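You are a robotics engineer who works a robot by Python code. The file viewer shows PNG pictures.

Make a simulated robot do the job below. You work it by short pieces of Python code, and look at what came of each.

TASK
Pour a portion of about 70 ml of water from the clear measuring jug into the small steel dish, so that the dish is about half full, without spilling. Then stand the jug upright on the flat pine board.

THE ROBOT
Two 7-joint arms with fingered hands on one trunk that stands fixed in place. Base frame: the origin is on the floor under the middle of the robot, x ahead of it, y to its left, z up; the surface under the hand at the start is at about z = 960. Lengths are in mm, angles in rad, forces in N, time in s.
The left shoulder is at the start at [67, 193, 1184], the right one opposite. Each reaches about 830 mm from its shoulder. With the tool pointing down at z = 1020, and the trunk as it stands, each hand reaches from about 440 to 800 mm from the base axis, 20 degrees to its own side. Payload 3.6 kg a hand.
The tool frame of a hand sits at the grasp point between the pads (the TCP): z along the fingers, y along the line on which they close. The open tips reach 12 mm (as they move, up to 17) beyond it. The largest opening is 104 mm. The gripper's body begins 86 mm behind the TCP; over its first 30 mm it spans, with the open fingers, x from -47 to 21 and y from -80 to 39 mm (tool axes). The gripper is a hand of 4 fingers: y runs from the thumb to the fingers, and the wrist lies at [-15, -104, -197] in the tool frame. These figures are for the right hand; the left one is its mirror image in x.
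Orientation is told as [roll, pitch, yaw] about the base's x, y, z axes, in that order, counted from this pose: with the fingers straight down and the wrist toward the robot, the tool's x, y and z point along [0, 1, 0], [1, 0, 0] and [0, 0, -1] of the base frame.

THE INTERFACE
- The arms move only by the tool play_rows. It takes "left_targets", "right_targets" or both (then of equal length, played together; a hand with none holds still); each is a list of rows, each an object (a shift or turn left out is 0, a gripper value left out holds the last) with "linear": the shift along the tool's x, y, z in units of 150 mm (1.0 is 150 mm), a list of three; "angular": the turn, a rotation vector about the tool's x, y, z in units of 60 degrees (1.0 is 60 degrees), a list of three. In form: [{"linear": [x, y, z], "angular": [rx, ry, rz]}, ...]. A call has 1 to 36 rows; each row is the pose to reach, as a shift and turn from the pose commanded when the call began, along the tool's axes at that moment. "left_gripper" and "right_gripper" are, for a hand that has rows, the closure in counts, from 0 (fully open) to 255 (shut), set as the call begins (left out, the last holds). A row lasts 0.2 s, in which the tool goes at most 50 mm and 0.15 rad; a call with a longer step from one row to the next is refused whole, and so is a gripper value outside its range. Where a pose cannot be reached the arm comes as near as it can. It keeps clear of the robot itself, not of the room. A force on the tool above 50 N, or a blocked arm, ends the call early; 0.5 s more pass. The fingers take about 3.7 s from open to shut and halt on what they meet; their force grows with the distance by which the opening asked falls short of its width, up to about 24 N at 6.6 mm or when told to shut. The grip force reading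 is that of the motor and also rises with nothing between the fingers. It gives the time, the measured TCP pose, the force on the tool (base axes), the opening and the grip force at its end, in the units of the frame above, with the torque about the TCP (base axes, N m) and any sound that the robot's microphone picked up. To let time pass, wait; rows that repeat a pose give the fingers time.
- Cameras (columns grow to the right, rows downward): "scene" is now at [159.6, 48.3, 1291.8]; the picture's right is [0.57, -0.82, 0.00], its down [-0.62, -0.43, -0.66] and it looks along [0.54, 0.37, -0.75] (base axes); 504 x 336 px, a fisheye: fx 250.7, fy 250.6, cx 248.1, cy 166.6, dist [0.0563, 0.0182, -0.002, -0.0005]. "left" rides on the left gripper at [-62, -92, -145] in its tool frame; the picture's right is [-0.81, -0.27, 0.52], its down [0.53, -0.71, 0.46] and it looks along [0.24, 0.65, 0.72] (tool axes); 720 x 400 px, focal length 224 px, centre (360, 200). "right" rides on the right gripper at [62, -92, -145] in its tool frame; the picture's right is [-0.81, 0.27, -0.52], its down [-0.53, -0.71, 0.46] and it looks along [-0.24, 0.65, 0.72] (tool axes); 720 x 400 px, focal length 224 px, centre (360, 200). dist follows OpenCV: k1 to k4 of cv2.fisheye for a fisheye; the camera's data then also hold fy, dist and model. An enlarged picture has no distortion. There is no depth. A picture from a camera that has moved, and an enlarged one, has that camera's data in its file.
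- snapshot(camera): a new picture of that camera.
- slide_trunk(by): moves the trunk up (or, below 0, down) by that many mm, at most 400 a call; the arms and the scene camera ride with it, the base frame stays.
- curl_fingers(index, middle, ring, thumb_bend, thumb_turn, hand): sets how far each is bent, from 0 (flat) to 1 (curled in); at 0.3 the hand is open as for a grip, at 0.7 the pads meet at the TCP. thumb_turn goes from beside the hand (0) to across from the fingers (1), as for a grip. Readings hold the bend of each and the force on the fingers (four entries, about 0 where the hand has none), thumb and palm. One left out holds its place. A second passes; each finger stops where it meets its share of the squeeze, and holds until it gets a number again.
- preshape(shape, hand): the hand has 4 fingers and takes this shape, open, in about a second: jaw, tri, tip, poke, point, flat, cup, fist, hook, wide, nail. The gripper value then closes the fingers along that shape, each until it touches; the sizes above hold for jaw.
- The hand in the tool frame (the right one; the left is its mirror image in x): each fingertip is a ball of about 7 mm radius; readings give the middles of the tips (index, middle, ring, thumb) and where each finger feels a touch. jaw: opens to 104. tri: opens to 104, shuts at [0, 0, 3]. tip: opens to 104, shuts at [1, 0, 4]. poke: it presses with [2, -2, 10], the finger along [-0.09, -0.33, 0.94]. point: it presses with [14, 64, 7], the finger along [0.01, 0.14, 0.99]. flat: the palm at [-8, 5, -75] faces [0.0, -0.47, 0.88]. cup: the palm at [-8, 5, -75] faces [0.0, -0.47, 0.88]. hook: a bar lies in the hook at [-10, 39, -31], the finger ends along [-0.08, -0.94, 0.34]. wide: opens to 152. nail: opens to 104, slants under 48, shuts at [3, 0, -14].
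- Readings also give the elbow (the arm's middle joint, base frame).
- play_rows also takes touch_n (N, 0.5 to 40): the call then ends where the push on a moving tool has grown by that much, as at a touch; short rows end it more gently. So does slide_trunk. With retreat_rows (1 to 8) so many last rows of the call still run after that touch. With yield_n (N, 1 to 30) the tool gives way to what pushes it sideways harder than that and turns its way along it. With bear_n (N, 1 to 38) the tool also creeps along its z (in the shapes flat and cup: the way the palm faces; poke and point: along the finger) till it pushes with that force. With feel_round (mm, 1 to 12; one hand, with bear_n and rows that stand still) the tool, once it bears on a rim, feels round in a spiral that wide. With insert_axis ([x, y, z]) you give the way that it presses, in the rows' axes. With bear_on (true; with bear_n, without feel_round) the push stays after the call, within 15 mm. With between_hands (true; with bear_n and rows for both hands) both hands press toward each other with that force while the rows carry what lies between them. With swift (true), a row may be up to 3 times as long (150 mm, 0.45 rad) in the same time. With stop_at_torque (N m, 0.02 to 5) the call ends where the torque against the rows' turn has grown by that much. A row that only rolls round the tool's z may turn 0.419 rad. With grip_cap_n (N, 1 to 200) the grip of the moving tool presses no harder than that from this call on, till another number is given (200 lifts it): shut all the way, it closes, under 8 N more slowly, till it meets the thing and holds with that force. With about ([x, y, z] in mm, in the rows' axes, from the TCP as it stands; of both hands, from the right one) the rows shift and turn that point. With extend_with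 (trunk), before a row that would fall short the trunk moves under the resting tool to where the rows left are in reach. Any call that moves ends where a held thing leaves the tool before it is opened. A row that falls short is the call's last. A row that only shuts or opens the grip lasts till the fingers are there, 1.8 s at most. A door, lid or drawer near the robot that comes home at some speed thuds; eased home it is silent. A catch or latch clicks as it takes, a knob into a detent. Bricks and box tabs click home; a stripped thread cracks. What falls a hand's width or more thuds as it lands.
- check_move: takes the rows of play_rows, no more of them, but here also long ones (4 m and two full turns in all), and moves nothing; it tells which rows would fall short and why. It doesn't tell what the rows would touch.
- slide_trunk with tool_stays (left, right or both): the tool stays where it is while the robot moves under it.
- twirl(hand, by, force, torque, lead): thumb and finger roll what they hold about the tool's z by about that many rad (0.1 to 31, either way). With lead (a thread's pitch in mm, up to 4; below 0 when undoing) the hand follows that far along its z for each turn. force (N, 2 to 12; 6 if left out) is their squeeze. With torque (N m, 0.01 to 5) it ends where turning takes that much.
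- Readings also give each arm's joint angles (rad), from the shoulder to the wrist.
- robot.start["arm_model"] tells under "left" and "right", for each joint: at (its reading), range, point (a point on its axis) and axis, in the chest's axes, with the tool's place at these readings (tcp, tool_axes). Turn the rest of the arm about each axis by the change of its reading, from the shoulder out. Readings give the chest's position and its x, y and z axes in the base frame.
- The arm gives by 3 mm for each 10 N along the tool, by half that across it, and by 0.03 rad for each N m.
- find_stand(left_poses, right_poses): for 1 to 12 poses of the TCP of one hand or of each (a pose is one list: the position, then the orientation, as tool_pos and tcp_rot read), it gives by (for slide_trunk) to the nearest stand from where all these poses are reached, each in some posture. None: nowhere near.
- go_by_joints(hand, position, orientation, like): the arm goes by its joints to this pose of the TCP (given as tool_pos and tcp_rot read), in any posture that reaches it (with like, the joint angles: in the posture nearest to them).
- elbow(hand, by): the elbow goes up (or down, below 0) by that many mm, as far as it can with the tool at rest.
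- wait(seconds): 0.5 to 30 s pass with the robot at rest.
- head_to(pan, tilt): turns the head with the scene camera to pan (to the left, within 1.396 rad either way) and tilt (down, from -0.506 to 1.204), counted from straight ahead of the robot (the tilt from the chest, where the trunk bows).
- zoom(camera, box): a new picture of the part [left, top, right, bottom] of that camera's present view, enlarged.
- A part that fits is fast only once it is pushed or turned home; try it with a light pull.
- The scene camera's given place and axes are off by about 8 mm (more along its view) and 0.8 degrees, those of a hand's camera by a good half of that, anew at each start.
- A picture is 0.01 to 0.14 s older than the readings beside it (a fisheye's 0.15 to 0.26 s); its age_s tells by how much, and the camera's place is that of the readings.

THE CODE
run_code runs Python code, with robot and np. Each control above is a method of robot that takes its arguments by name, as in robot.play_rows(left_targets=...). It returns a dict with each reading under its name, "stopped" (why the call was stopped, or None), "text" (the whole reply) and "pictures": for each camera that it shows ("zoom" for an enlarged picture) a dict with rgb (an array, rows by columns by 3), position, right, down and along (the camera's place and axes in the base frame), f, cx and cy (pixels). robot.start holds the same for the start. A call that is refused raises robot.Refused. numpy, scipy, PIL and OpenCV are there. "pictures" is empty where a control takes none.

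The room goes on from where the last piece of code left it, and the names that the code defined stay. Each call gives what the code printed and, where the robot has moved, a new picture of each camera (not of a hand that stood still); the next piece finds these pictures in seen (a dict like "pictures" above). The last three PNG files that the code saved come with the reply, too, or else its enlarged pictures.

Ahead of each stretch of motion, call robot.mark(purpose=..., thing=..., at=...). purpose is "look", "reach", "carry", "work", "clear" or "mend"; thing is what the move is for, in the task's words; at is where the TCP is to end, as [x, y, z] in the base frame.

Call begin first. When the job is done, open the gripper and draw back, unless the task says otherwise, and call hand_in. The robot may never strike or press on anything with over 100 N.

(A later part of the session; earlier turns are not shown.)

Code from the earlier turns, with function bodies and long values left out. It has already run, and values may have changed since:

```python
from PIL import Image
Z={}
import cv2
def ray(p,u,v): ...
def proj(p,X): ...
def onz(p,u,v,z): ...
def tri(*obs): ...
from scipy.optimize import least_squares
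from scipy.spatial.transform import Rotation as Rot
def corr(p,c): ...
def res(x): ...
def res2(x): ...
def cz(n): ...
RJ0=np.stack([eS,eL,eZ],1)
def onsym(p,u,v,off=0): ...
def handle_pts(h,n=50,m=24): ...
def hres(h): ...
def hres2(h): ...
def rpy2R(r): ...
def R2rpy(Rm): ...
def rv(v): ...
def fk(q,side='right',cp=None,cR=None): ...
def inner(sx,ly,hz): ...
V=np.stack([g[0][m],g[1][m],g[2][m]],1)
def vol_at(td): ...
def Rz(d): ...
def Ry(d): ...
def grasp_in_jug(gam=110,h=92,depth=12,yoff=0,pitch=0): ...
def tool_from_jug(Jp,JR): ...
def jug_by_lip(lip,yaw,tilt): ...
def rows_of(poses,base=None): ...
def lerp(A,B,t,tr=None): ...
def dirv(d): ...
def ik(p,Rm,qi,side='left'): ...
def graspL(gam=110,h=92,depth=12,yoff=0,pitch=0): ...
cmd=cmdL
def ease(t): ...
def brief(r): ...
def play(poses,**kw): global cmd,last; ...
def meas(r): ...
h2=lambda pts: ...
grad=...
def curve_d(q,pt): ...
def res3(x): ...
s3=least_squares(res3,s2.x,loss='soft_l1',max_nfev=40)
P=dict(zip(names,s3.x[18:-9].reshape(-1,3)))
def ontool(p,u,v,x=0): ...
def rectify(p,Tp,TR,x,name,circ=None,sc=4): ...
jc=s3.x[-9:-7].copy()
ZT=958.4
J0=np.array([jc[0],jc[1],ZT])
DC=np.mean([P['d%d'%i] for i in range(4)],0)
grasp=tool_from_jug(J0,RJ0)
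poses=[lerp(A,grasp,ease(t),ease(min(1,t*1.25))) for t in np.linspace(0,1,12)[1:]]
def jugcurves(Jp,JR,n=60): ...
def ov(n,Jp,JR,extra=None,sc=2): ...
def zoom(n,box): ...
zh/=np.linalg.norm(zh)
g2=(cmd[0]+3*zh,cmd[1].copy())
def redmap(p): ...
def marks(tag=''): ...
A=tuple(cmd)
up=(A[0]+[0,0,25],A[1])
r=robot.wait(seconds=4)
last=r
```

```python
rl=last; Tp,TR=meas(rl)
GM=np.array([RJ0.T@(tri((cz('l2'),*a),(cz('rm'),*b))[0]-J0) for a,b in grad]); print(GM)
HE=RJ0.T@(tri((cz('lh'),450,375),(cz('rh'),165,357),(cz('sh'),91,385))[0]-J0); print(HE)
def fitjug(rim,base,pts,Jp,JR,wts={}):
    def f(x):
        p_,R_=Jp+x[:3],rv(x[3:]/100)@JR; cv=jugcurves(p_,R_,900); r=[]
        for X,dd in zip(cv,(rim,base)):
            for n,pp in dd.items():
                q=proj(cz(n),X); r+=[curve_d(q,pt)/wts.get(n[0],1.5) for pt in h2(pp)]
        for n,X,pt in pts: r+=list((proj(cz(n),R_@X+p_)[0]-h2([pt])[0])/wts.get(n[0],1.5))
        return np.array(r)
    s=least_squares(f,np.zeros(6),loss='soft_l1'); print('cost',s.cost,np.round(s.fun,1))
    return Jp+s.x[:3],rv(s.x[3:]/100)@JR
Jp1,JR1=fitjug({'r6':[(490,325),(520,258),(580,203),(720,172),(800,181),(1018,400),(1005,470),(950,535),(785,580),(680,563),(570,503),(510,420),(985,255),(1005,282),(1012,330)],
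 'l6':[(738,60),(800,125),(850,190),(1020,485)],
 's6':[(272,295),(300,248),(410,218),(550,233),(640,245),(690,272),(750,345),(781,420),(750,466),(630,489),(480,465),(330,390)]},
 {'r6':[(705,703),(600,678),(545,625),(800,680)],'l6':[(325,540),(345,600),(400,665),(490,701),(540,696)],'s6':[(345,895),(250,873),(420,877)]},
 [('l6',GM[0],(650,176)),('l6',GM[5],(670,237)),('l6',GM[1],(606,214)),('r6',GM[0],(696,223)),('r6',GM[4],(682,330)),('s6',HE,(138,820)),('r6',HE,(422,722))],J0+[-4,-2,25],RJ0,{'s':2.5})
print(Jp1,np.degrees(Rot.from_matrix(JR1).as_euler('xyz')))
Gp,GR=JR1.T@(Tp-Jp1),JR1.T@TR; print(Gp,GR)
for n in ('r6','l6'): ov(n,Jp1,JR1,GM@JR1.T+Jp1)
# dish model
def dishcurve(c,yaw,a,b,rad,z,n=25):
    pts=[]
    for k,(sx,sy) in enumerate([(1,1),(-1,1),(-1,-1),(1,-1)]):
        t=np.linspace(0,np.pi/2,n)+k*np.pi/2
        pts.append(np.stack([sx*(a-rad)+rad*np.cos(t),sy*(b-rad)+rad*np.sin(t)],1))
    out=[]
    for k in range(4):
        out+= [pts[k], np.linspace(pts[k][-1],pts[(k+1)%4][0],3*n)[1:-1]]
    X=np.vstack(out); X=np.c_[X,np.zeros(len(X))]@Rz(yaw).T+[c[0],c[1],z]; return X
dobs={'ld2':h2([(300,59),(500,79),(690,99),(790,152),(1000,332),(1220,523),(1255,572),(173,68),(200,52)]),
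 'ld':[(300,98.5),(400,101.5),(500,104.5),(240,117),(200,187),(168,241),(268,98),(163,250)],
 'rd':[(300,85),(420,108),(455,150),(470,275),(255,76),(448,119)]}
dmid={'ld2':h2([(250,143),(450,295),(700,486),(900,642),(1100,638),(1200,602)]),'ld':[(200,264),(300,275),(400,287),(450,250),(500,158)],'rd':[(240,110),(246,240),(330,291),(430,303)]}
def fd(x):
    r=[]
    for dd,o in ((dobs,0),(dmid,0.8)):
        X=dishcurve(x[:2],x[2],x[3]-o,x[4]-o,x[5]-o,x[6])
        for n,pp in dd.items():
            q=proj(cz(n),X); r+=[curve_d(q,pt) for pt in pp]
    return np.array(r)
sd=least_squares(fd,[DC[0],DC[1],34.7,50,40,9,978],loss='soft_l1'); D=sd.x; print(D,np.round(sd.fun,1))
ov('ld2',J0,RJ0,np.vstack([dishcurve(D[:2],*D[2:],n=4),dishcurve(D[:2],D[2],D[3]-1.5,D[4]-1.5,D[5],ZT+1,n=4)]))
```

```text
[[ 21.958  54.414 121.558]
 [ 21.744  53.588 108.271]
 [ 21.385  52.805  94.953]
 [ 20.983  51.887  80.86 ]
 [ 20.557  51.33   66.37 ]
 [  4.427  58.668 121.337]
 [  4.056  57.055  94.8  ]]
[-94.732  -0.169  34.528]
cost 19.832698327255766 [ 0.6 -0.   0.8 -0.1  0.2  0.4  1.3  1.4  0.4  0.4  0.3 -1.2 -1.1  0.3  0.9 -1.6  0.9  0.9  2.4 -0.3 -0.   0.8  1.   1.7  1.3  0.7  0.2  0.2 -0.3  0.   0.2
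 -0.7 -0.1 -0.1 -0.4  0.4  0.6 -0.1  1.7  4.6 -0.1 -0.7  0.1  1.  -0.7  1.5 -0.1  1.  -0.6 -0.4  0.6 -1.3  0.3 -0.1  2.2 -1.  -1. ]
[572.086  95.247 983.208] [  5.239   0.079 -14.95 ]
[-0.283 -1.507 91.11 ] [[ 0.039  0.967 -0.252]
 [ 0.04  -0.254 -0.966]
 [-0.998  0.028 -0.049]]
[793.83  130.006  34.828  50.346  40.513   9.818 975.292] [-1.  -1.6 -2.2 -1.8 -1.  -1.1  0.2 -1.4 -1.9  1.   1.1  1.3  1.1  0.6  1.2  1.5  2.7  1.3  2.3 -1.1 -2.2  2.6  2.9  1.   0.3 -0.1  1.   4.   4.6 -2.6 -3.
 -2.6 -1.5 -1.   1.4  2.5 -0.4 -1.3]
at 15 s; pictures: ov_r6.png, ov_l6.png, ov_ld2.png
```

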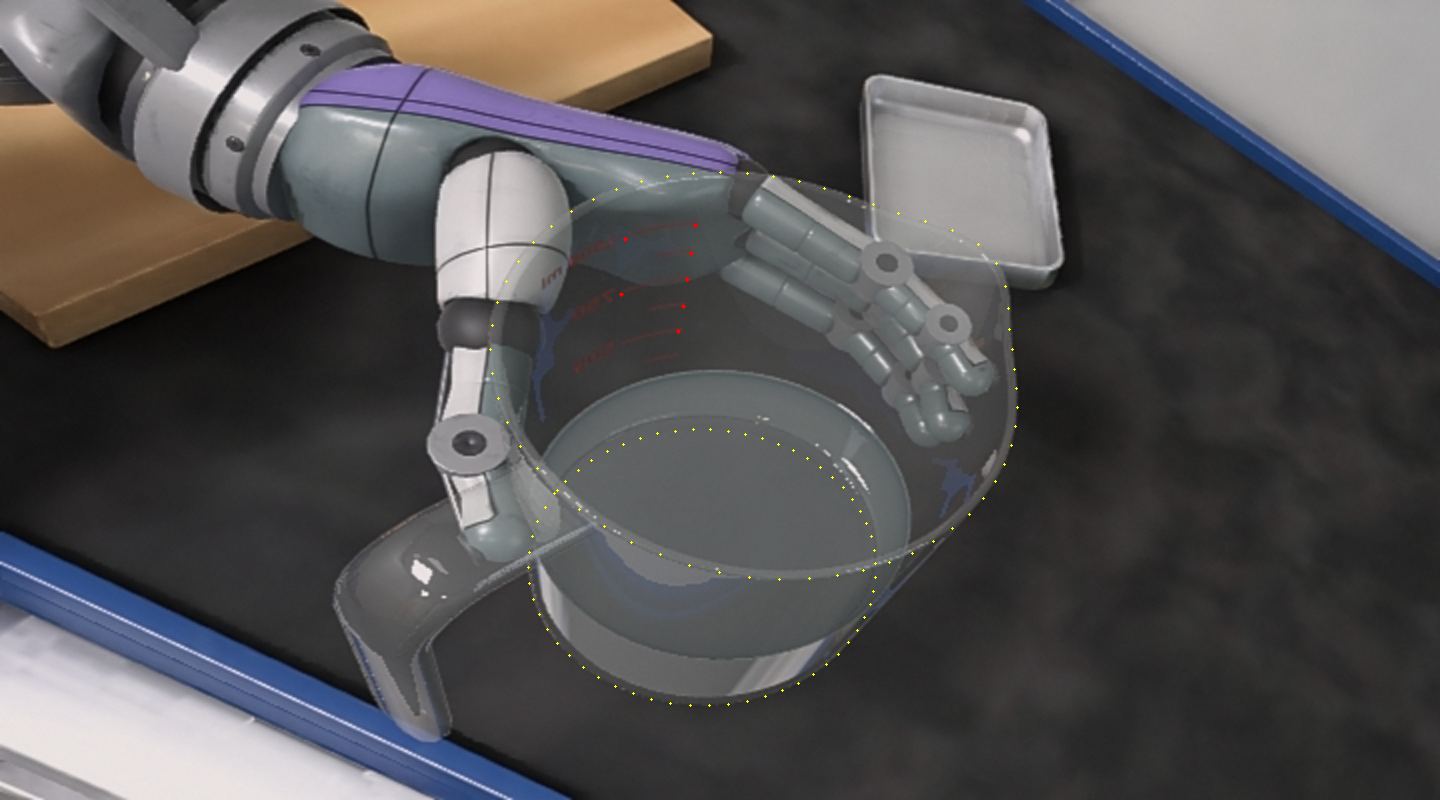

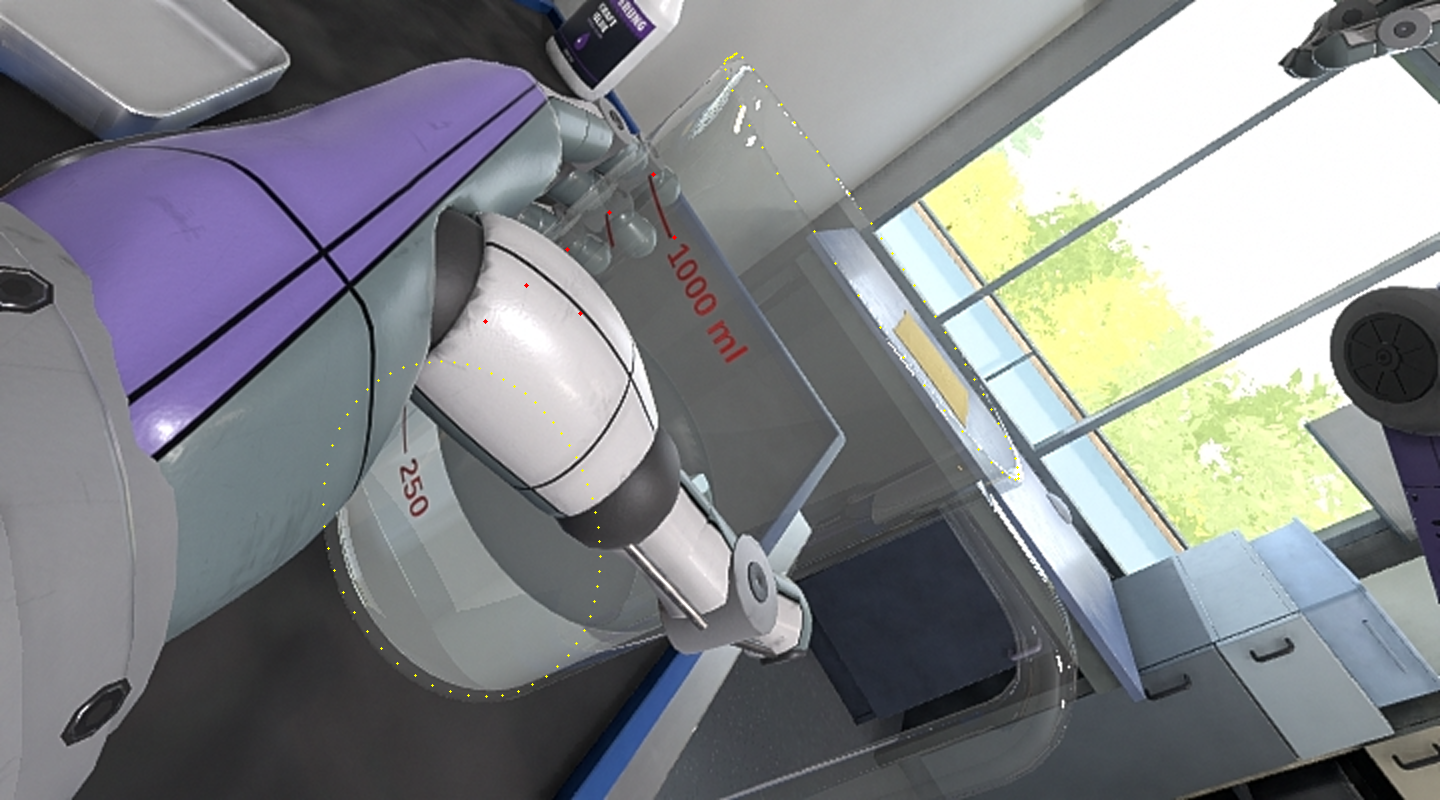

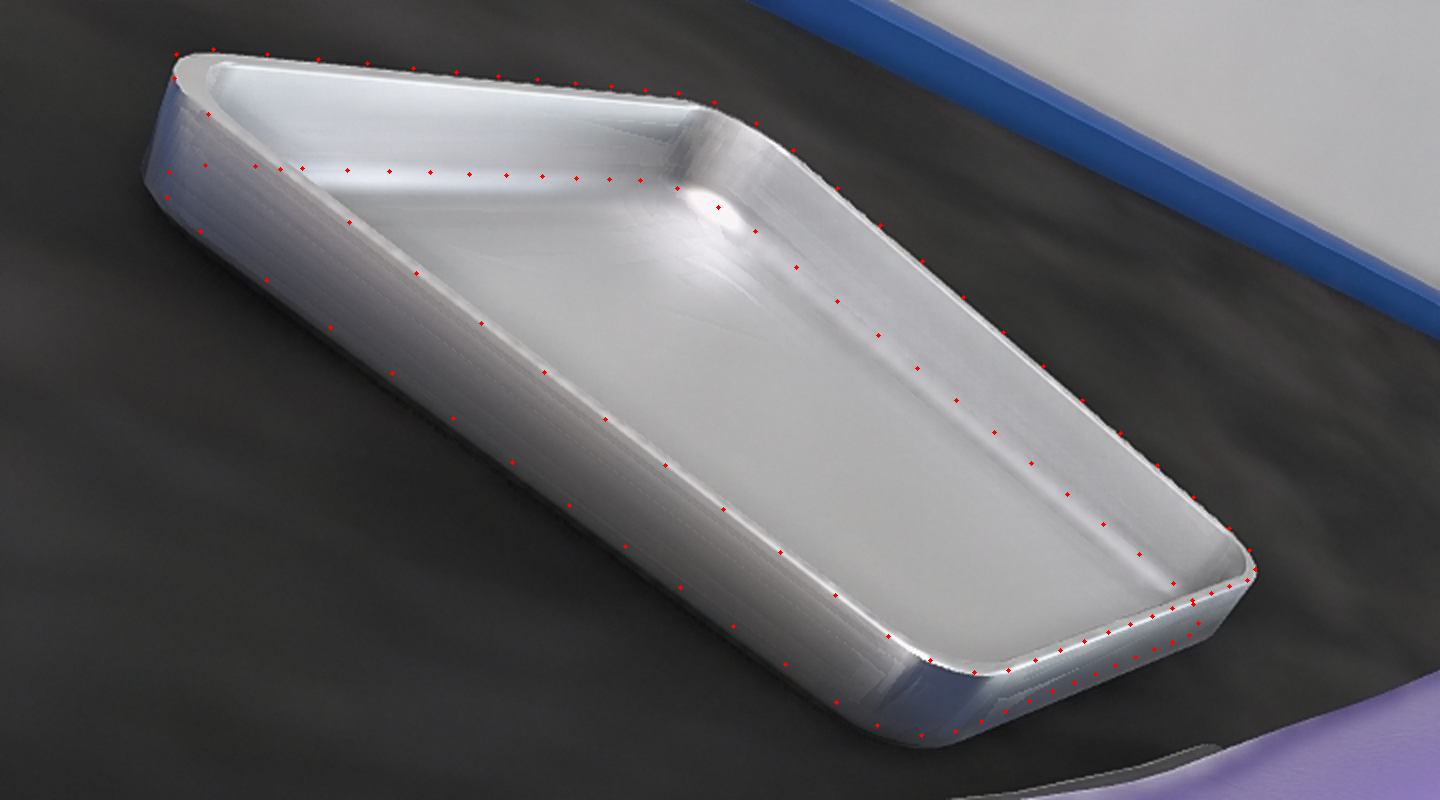

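```python
LIP=np.array([71.,0,143.5]); YAW=34.8; DC=np.array([793.3,130.2,976.5])
def pourpose(t,back=12,clr=11):
    tr=np.radians(t); lip=DC-back*dirv(YAW); lip[2]=ZT+clr+143.5*np.cos(tr)-20*np.sin(tr)
    return tool_from_jug(*jug_by_lip(lip,YAW,t))
def jug_from_tool(Tp,TR):
    JR=TR@GR.T; return Tp-JR@Gp,JR
A=tuple(cmd); B=pourpose(47,back=16)
e0=np.degrees(Rot.from_matrix(jug_from_tool(*A)[1]).as_euler('xyz'))
poses=[]
for t in np.linspace(0,1,27)[1:]:
    a=ease(t); b=ease(min(1,t*1.15)); c_=ease(t)**1.2
    JR=Rot.from_euler('xyz',[e0[0]*(1-b),e0[1]+(47-e0[1])*c_,e0[2]+(YAW-e0[2])*b],degrees=True).as_matrix()
    poses.append((A[0]+(B[0]-A[0])*a+[0,0,16*np.sin(np.pi*a)],JR@GR))
print([round(jugcurves(*jug_from_tool(*p))[1][:,2].min()-ZT) for p in poses])
print([round((p[0]+p[1]@[15,-104,-197])[2]) for p in poses])
print([round((p[0]+p[1]@[40,74,-30])[2]-ZT) for p in poses])
ck=robot.check_move(left_targets=rows_of(poses,cmd))['text']; print(ck)
if 'every row' in ck:
    robot.mark(purpose='carry',thing='clear measuring jug, to the small steel dish',at=list(map(float,B[0])))
    r=play(poses); brief(r); marks()
    Jp,JR=jug_from_tool(*meas(r)); print(Jp+JR@LIP,np.degrees(Rot.from_matrix(JR).as_euler('xyz')))
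    zoom('r7',[170,105,330,225]);zoom('l7',[270,40,550,320]);zoom('s7',[300,35,420,150])
    for n in ('r7','l7','s7'): ov(n,Jp,JR,np.vstack([GM@JR.T+Jp,DC]))
```

```text
[21, 21, 22, 23, 24, 26, 27, 27, 28, 28, 28, 27, 26, 25, 24, 22, 20, 18, 17, 15, 14, 13, 12, 12, 12, 12]
[1086, 1086, 1087, 1088, 1090, 1092, 1094, 1096, 1098, 1100, 1102, 1103, 1105, 1105, 1105, 1105, 1105, 1104, 1103, 1102, 1102, 1101, 1101, 1100, 1100, 1100]
[80, 80, 80, 80, 80, 80, 79, 78, 77, 75, 73, 70, 67, 63, 59, 54, 50, 45, 41, 38, 34, 32, 30, 28, 27, 27]
every row is in reach
left fingertips at the last pose, as now bent (base frame): [[758.0, 86.0, 1028.0], [745.0, 72.0, 1021.0], [734.0, 71.0, 1009.0], [663.0, 61.0, 1113.0]]
stopped None
time 21.1
left_tool_pos [710.0, 71.0, 1070.0]
left_tcp_rot [-1.779, 0.756, 0.25]
left_force [0.2, -0.2, -6.0]
left_torque [0.07, -0.12, 0.0]
left_finger_gap 113.3
left_grip_force 24.4
left_bend [0.28, 0.31, 0.31, 0.19, 0.97]
left_finger forces [18.4, 13.7, 5.3, 0.0, 33.3, 0.1]
left_fingertips [[-5.9, 64.7, -2.4], [11.8, 58.1, 5.4], [27.7, 57.9, 0.0], [-0.6, -65.5, -1.7]]
left_joint angles [1.353, 0.541, -0.668, 1.419, 1.232, -0.656, 1.963]
left_elbow [299.1, 340.2, 1027.3]
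chest position [50.0, -0.3, 1193.2]
+ left_touch [[-8.1, 58.6, -17.8], [10.7, 54.8, 1.3], [27.5, 53.7, -0.2], [-1.6, -51.1, -29.9]]
+ left joints allow a turn about the tool's z of [1.92, -1.222]
marks  [(np.float64(437.2), np.float64(162.4), 120530), (np.float64(365.7), np.float64(112.2), 3913), (np.float64(209.0), np.float64(309.2), 34919)]
[ 780.634  121.791 1053.895] [ 0.016 46.804 34.736]
at 21 s; pictures: scene, left, ov_r7.png, ov_l7.png, ov_s7.png
```

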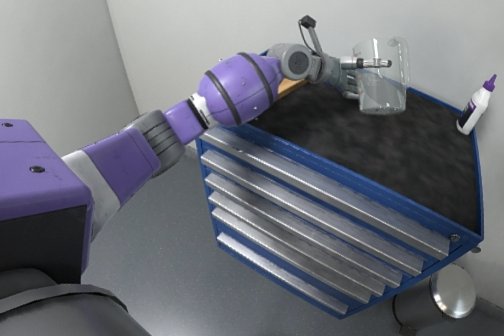

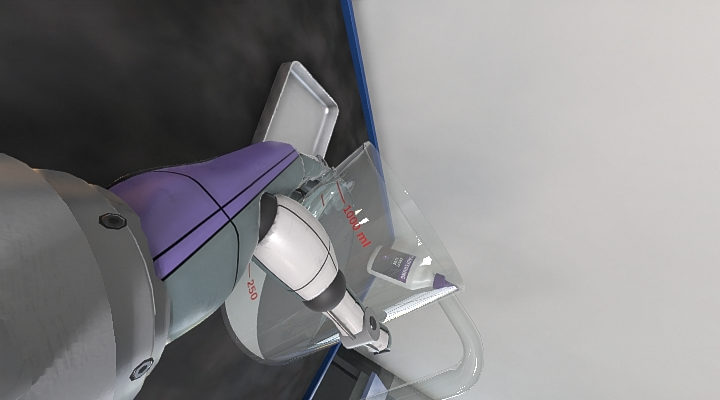

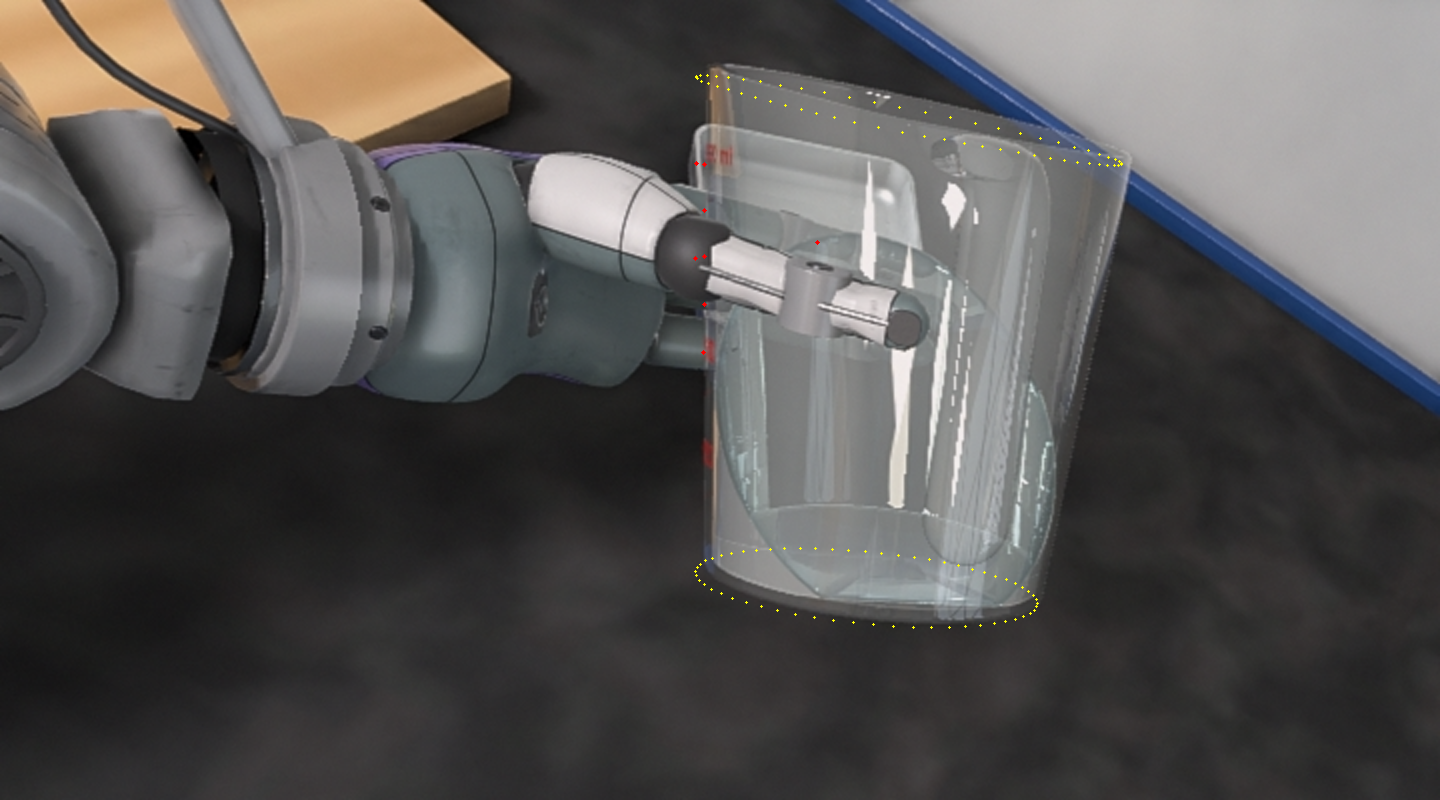

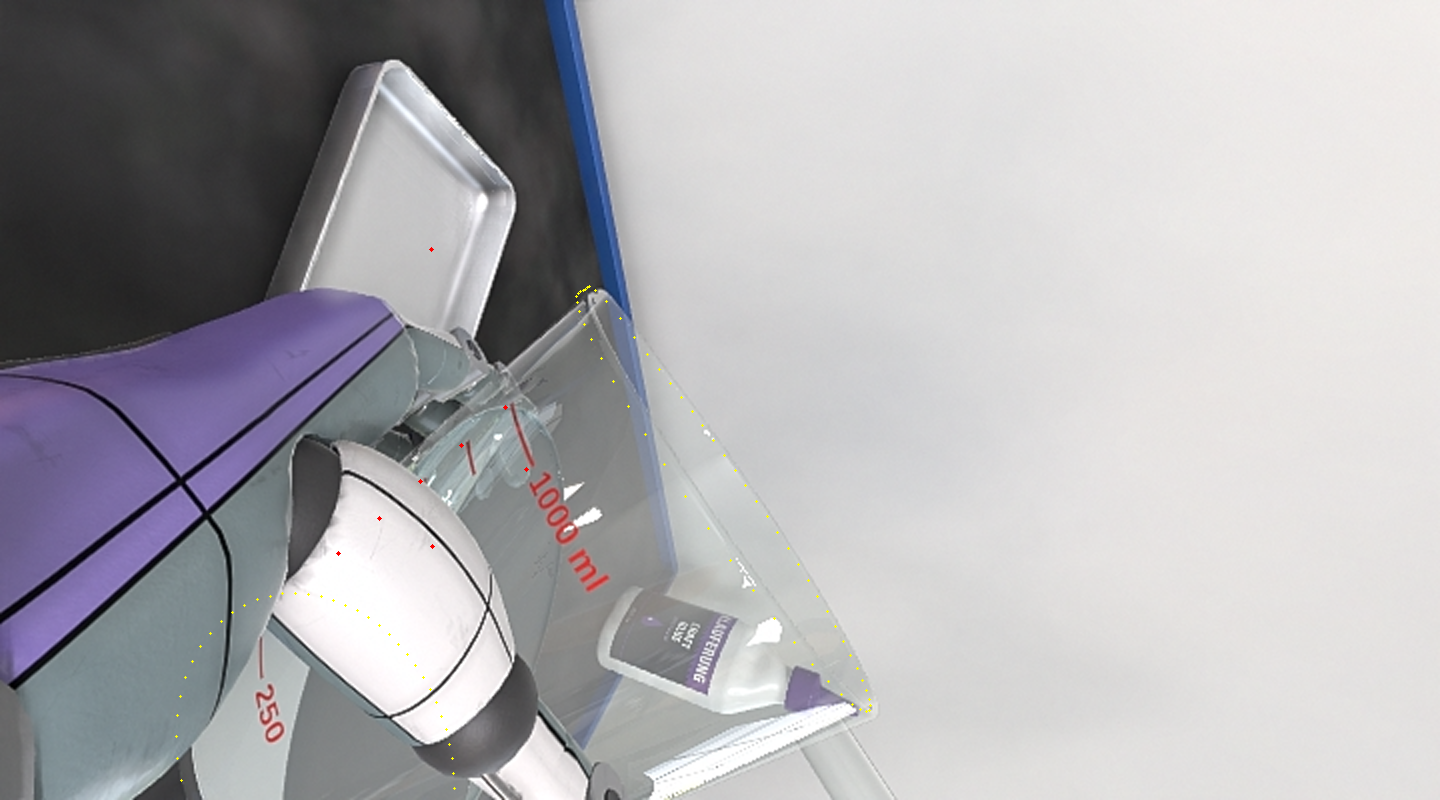

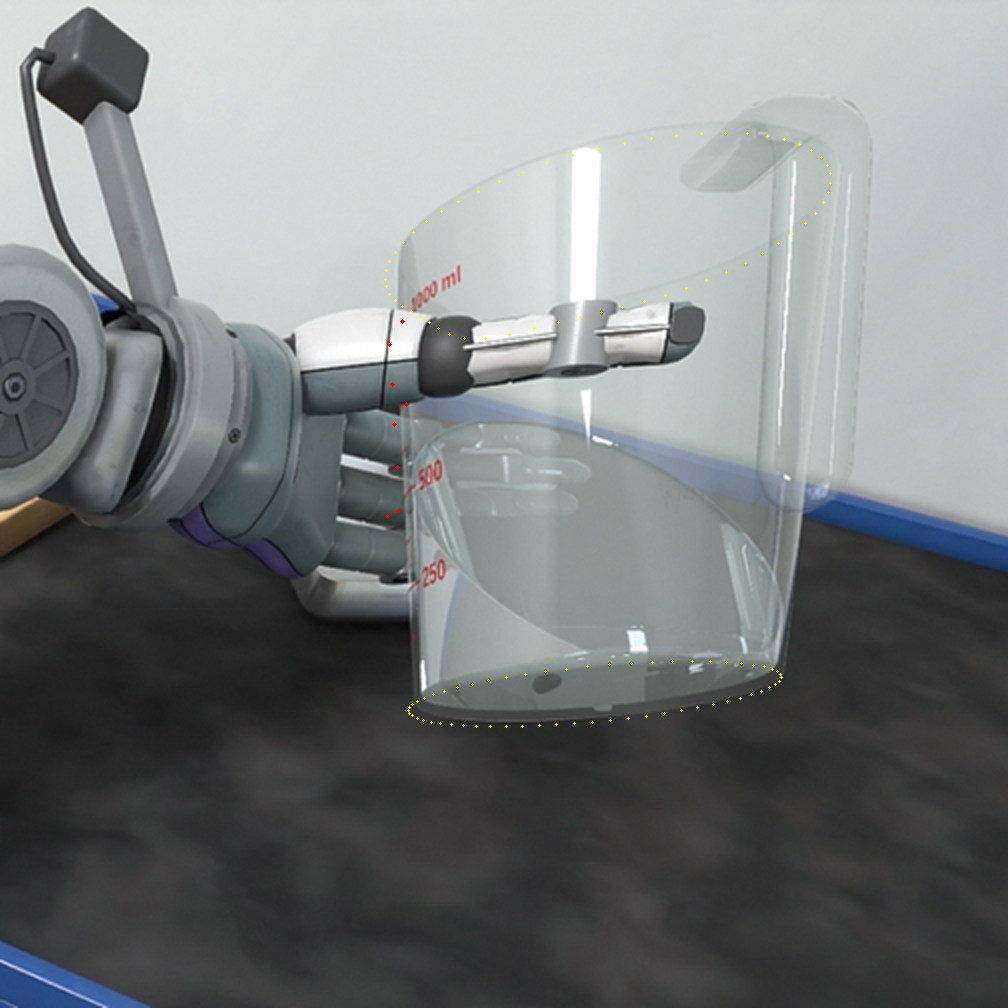

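```python
tilt=47.; back=16.
def tilt_to(t1,n,b1=None,hold=0):
    global tilt,back
    b1=back if b1 is None else b1
    poses=[pourpose(tilt+(t1-tilt)*ease(s_),back+(b1-back)*ease(s_)) for s_ in np.linspace(0,1,n+1)[1:]]
    robot.mark(purpose='work',thing='pour water from the jug into the small steel dish',at=list(map(float,poses[-1][0])))
    r=play(poses+[poses[-1]]*hold); tilt,back=t1,b1; return r
def status(r):
    Jp,JR=jug_from_tool(*meas(r)); print(r['time'],r['stopped'],'lip',Jp+JR@LIP,np.degrees(Rot.from_matrix(JR).as_euler('xyz')),'F',r.get('left_mean force'),r['left_finger forces'],r['left_elbow'],[ (k,r[k]) for k in r if 'sound' in k or 'hear' in k]); return Jp,JR
r=tilt_to(53,9,13)
r=robot.wait(seconds=4); Jp,JR=status(r); marks()
lip=Jp+JR@LIP
zoom('l8',[215,55,425,200]); ov('l8',Jp,JR,np.vstack([dishcurve(D[:2],*D[2:],n=3),np.linspace(lip,[lip[0],lip[1],958],8)]))
zoom('r8',[232,110,312,170]); ov('r8',Jp,JR,np.vstack([np.linspace(lip,[lip[0],lip[1],958],8)]))
```

```text
27.6 None lip [ 782.35   123.004 1038.657] [ 0.044 52.895 34.725] F [0.06, 0.0, -5.11] [19.2, 13.2, 4.7, 0.1, 32.7, 0.0] [298.0, 335.3, 1028.7] []
marks  [(np.float64(406.7), np.float64(96.4), 13588), (np.float64(366.2), np.float64(111.5), 3718), (np.float64(441.9), np.float64(170.8), 108094), (np.float64(209.2), np.float64(308.5), 35939)]
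at 28 s; pictures: scene, left, ov_l8.png, ov_r8.png
```

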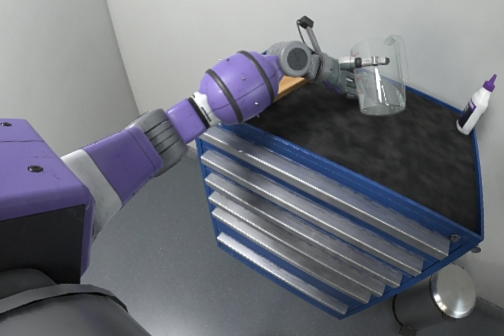

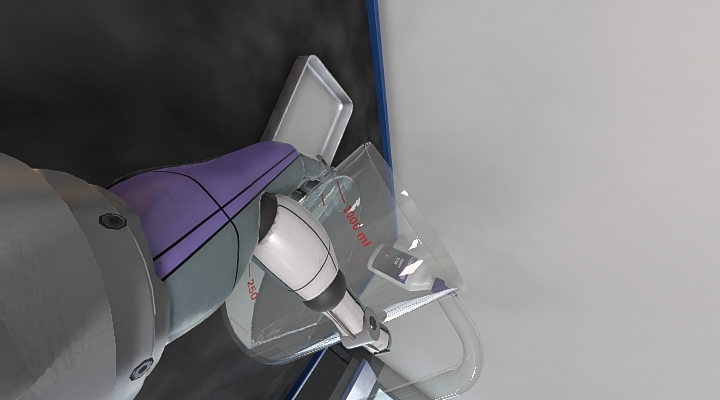

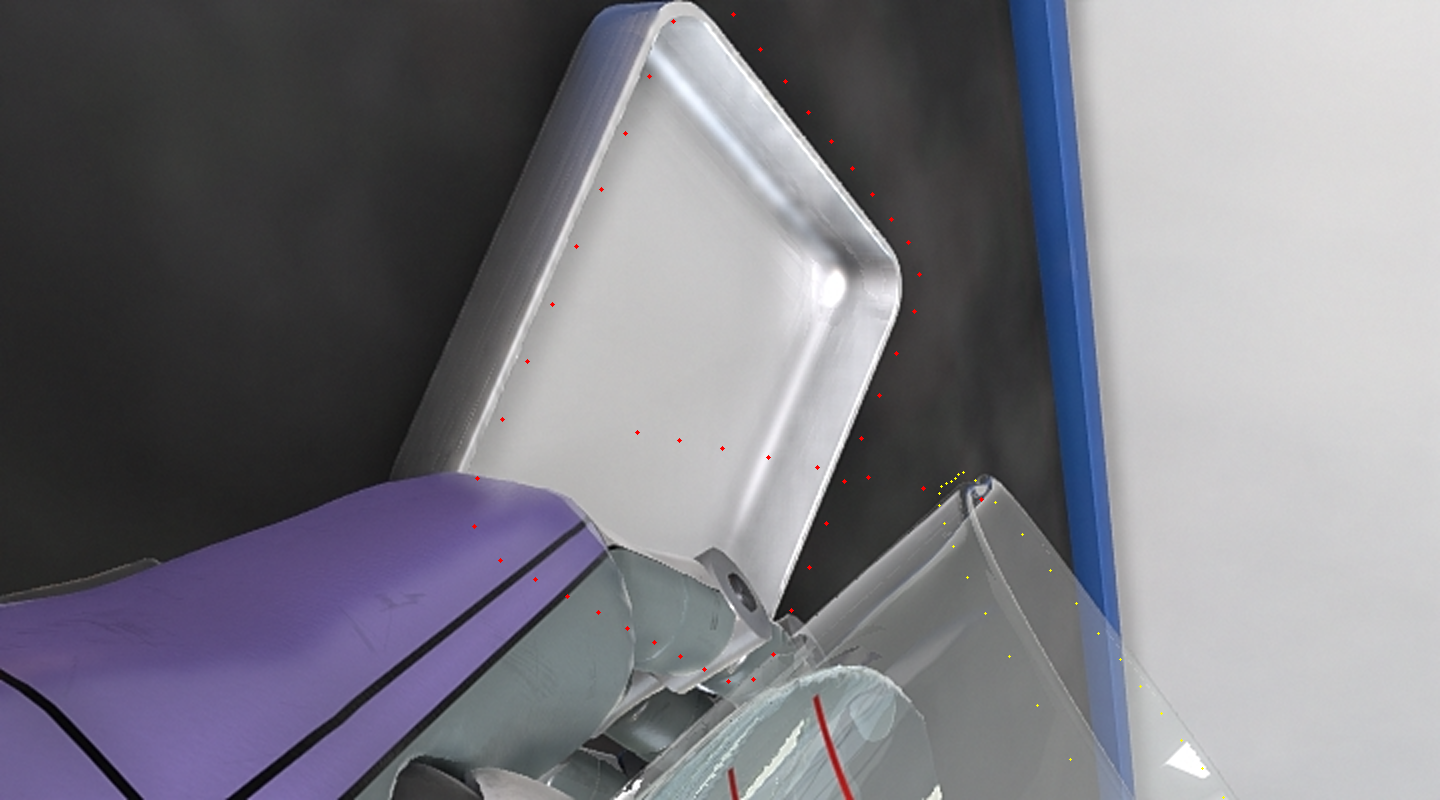

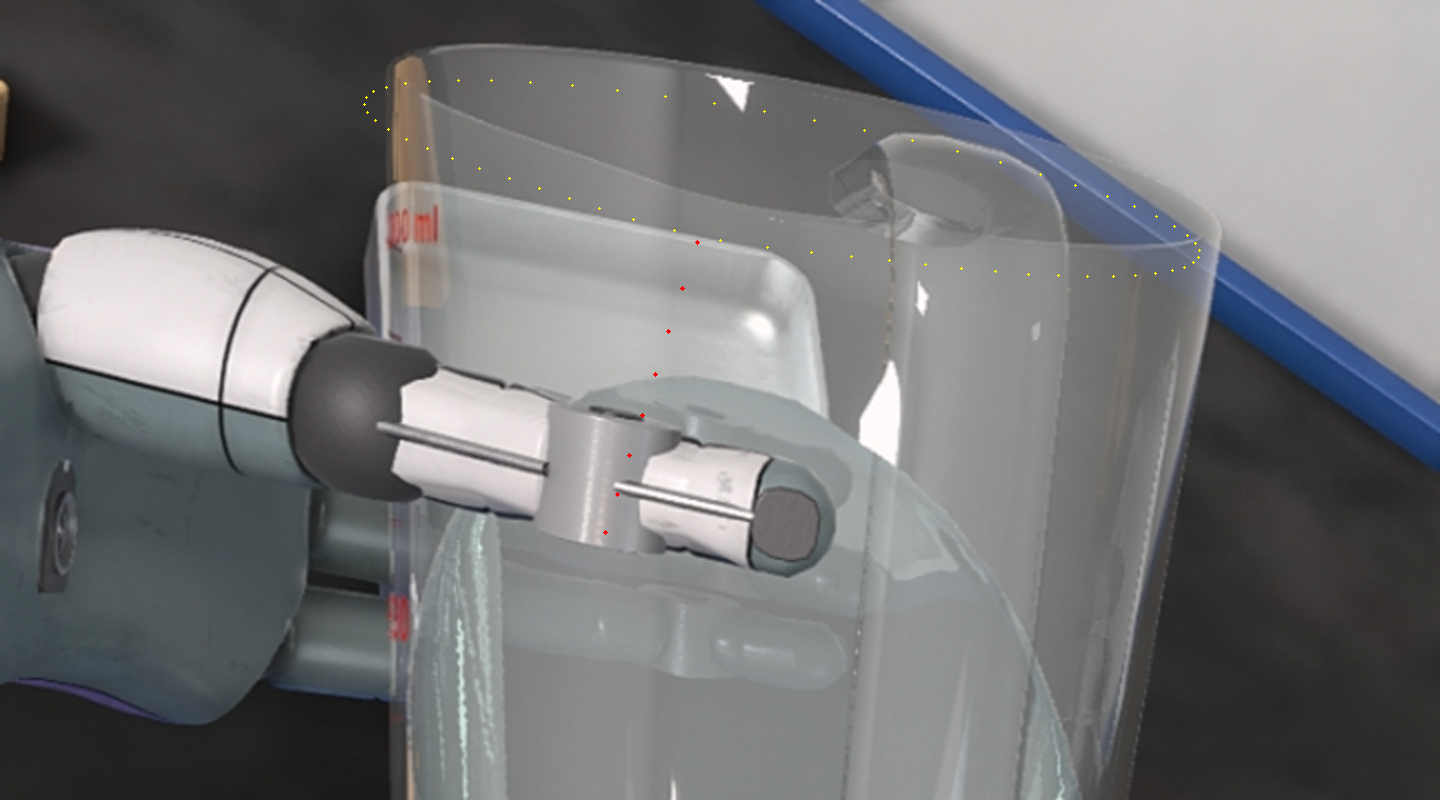

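```python
def look(tag):
    zoom('l9',[215,45,435,200]); Image.fromarray(cv2.resize(Z['l9']['rgb'],None,fx=2,fy=2,interpolation=cv2.INTER_CUBIC)).save(f'l_{tag}.png')
    zoom('r9',[232,110,312,170]); Image.fromarray(Z['r9']['rgb']).save(f'r_{tag}.png')
r=tilt_to(55.5,8,17,hold=4); status(r); print(r['text'][-300:]); look('a')
```

```text
30.1 None lip [ 780.954  120.82  1033.208] [ 0.246 55.654 34.991] F [0.31, 0.13, -4.99] [19.3, 13.3, 4.8, 0.1, 32.5, 0.1] [298.1, 334.0, 1029.9] []
943, -2.03]
right_elbow: [316.5, -318.5, 1319.7]
left joints allow a turn about the tool's z of: [1.92, -1.047]
trunk travel left (down, up): [-416.0, 120.0]
chest position: [50.1, -0.3, 1193.2]
chest axes: [[0.8925, 0.0, -0.451], [0.0, 1.0, 0.0], [0.451, 0.0, 0.8925]]
head pan, tilt: [0.607, 0.855]
at 30 s; pictures: scene, l_a.png, r_a.png
```

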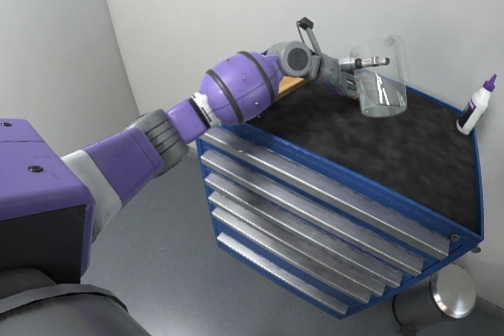

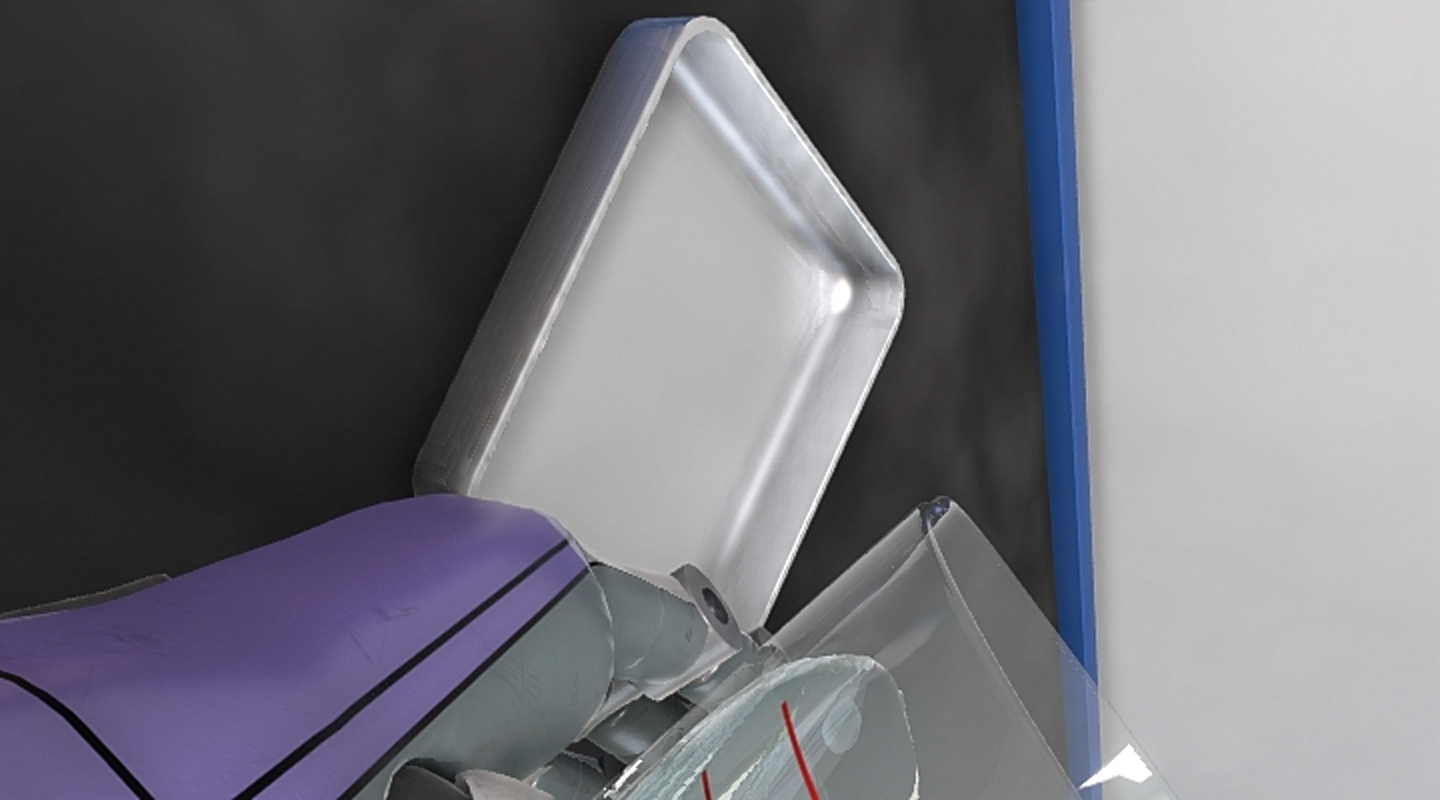

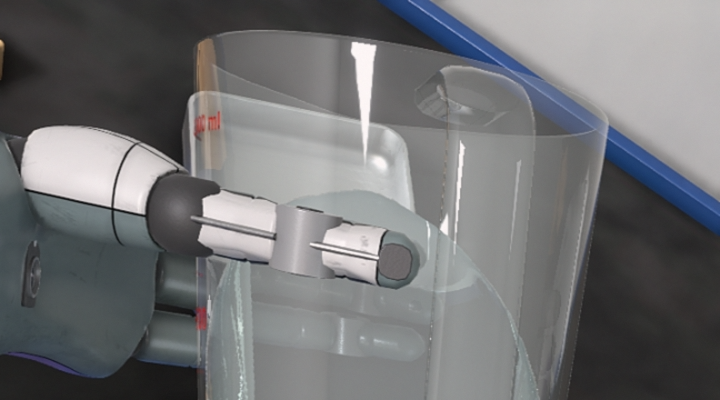

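```python
def onjug(p,u,v,Jp,JR):
    o,d=ray(p,u,v); o=JR.T@(o-Jp); d=JR.T@d; return o-d*o[1]/d[1]
Jp,JR=jug_from_tool(*meas(last))
print([onjug(cz('l9'),*q,Jp,JR) for q in h2([(850,655),(875,663),(935,498),(775,645)])])
def vol_cone(td,lipp):
    t=np.radians(td); up=np.array([-np.sin(t),0,np.cos(t)]); return ((V-lipp)@up<0).sum()/1000
print({td:round(vol_cone(td,np.array([57.6,0,143.]))) for td in range(56,72,1)})
r=tilt_to(57.5,7,17,hold=4); status(r); look('a')
```

```text
[array([ 59.649,   0.   , 119.595]), array([ 55.196,   0.   , 122.765]), array([ 74.549,   0.   , 146.371]), array([ 71.36 ,   0.   , 108.295])]
{56: 470, 57: 447, 58: 424, 59: 402, 60: 381, 61: 359, 62: 338, 63: 318, 64: 298, 65: 278, 66: 259, 67: 240, 68: 222, 69: 204, 70: 187, 71: 170}
32.5 None lip [ 779.447  121.674 1028.268] [ 0.508 57.478 35.167] F [-0.08, 0.08, -4.78] [19.2, 13.2, 4.9, 0.0, 32.5, 0.0] [300.7, 332.2, 1026.5] []
at 34 s; pictures: scene, l_a.png, r_a.png
```

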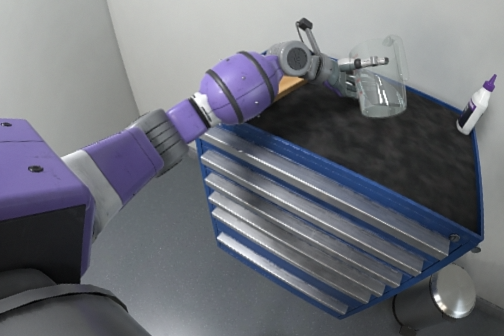

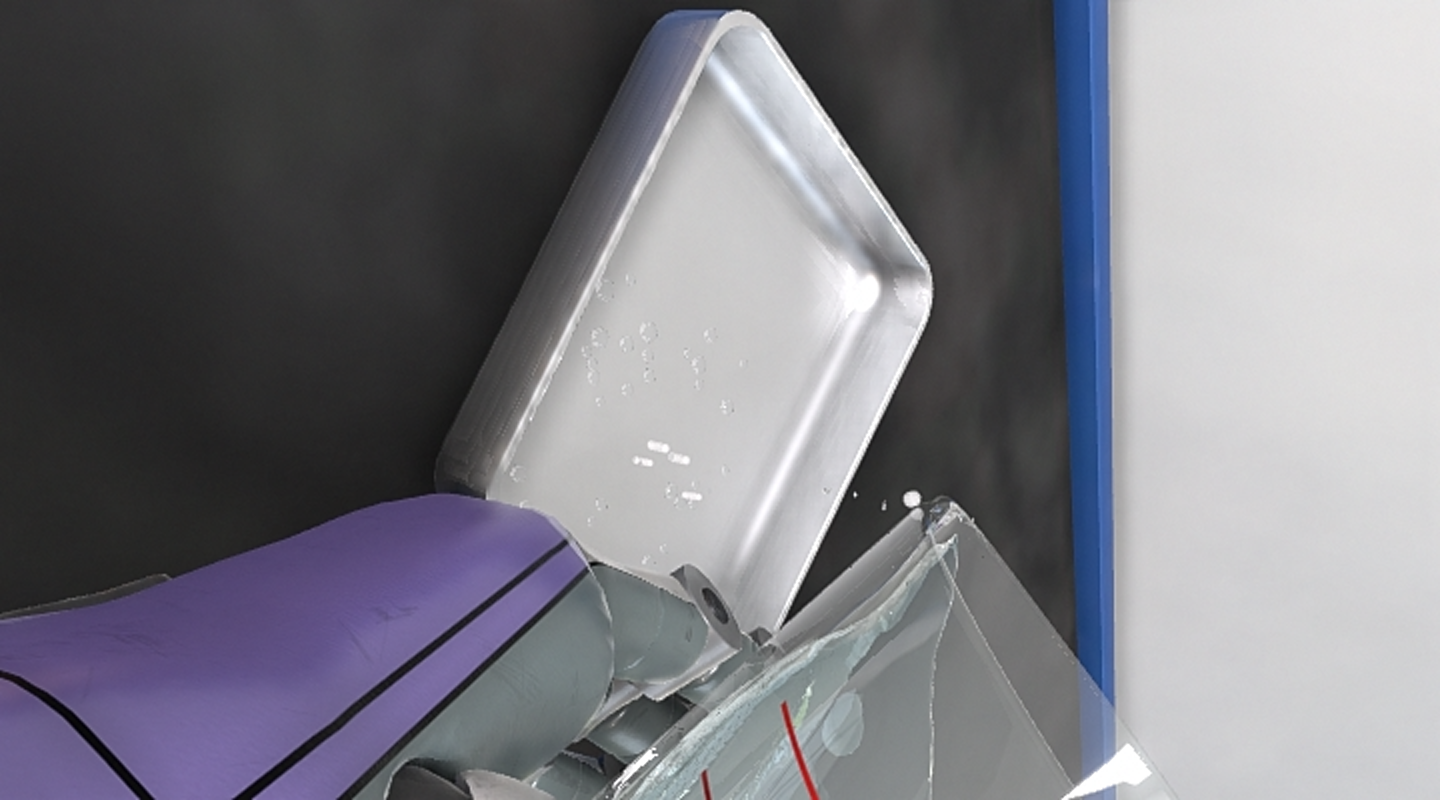

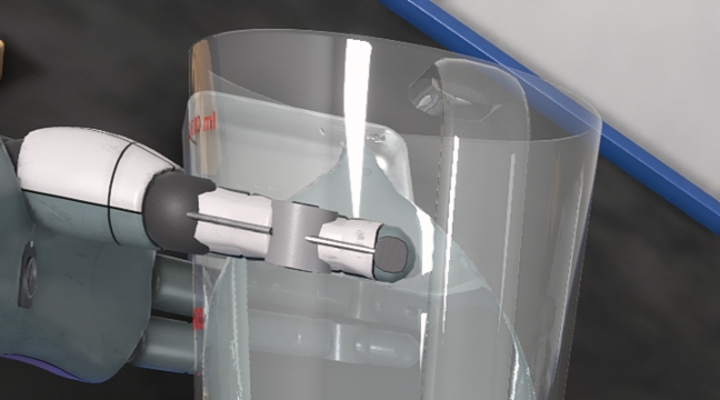

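```python
r=tilt_to(59.7,7,17,hold=4); status(r); look('a')
```

```text
37.5 None lip [ 780.284  120.873 1022.909] [ 0.349 59.617 34.994] F [0.0, 0.24, -4.78] [19.2, 13.2, 4.9, 0.1, 32.5, 0.0] [302.3, 334.1, 1029.5] []
at 40 s; pictures: scene, l_a.png, r_a.png
```

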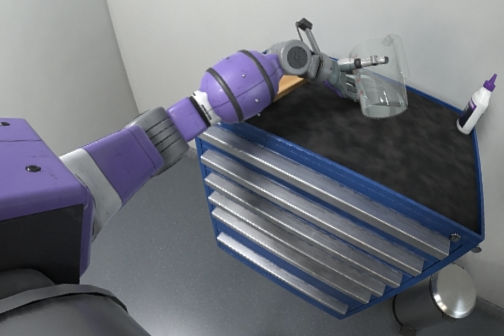

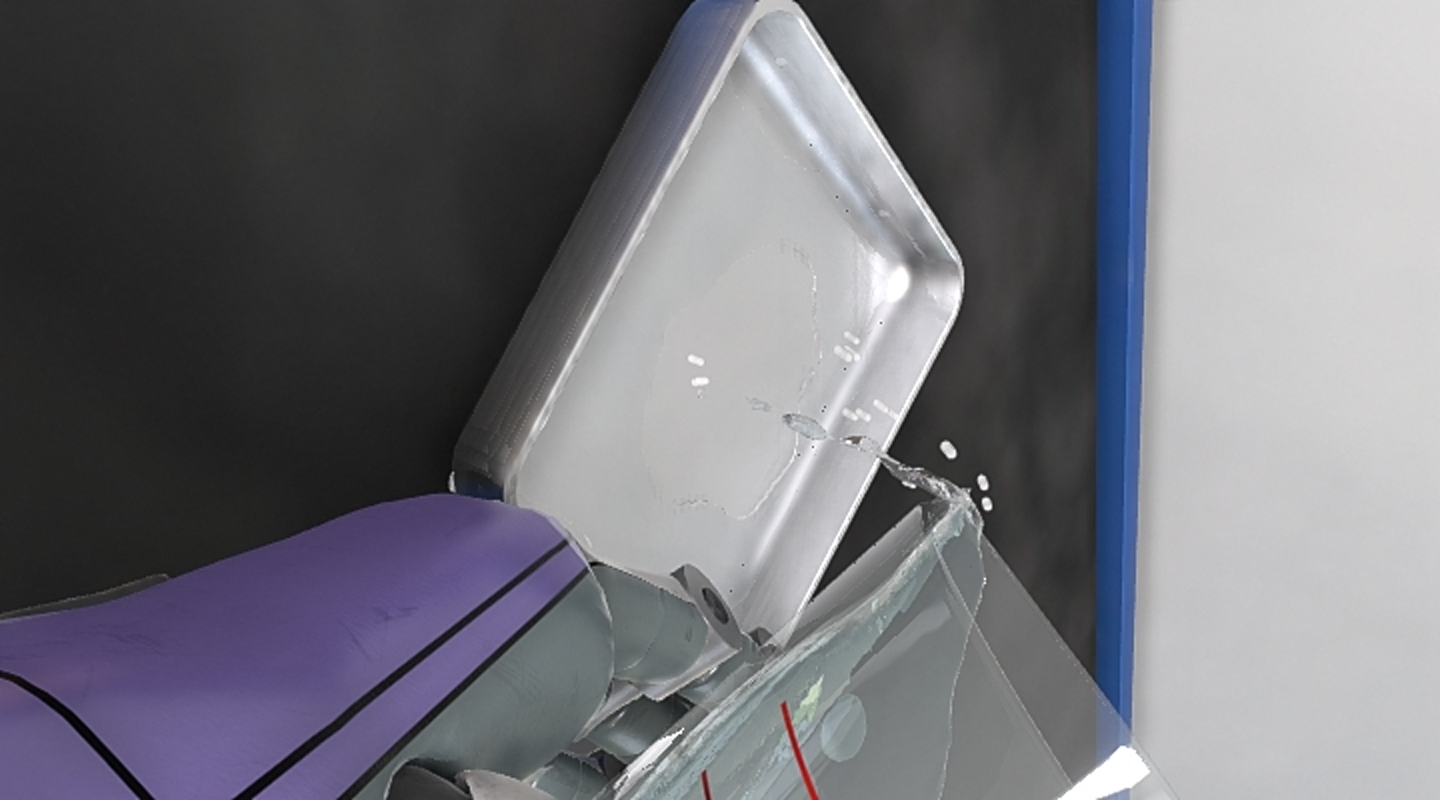

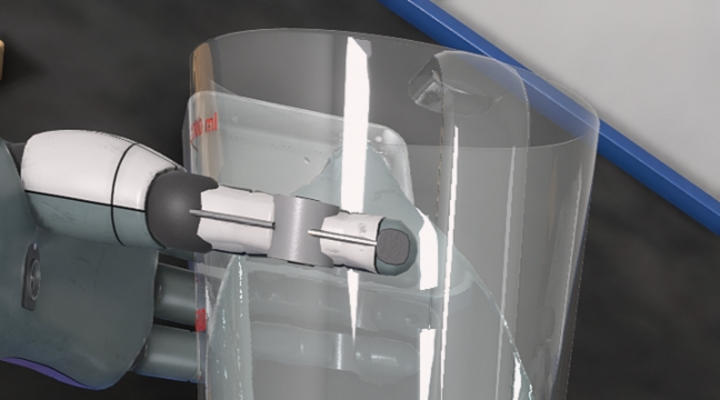

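```python
r=robot.wait(seconds=4); status(r); look('a')
```

```text
47.9 None lip [ 780.284  120.773 1023.009] [ 0.349 59.617 34.994] F [-0.05, 0.05, -4.79] [19.2, 13.1, 4.8, 0.1, 32.6, 0.0] [302.3, 334.1, 1029.5] []
at 50 s; pictures: scene, l_a.png, r_a.png
```

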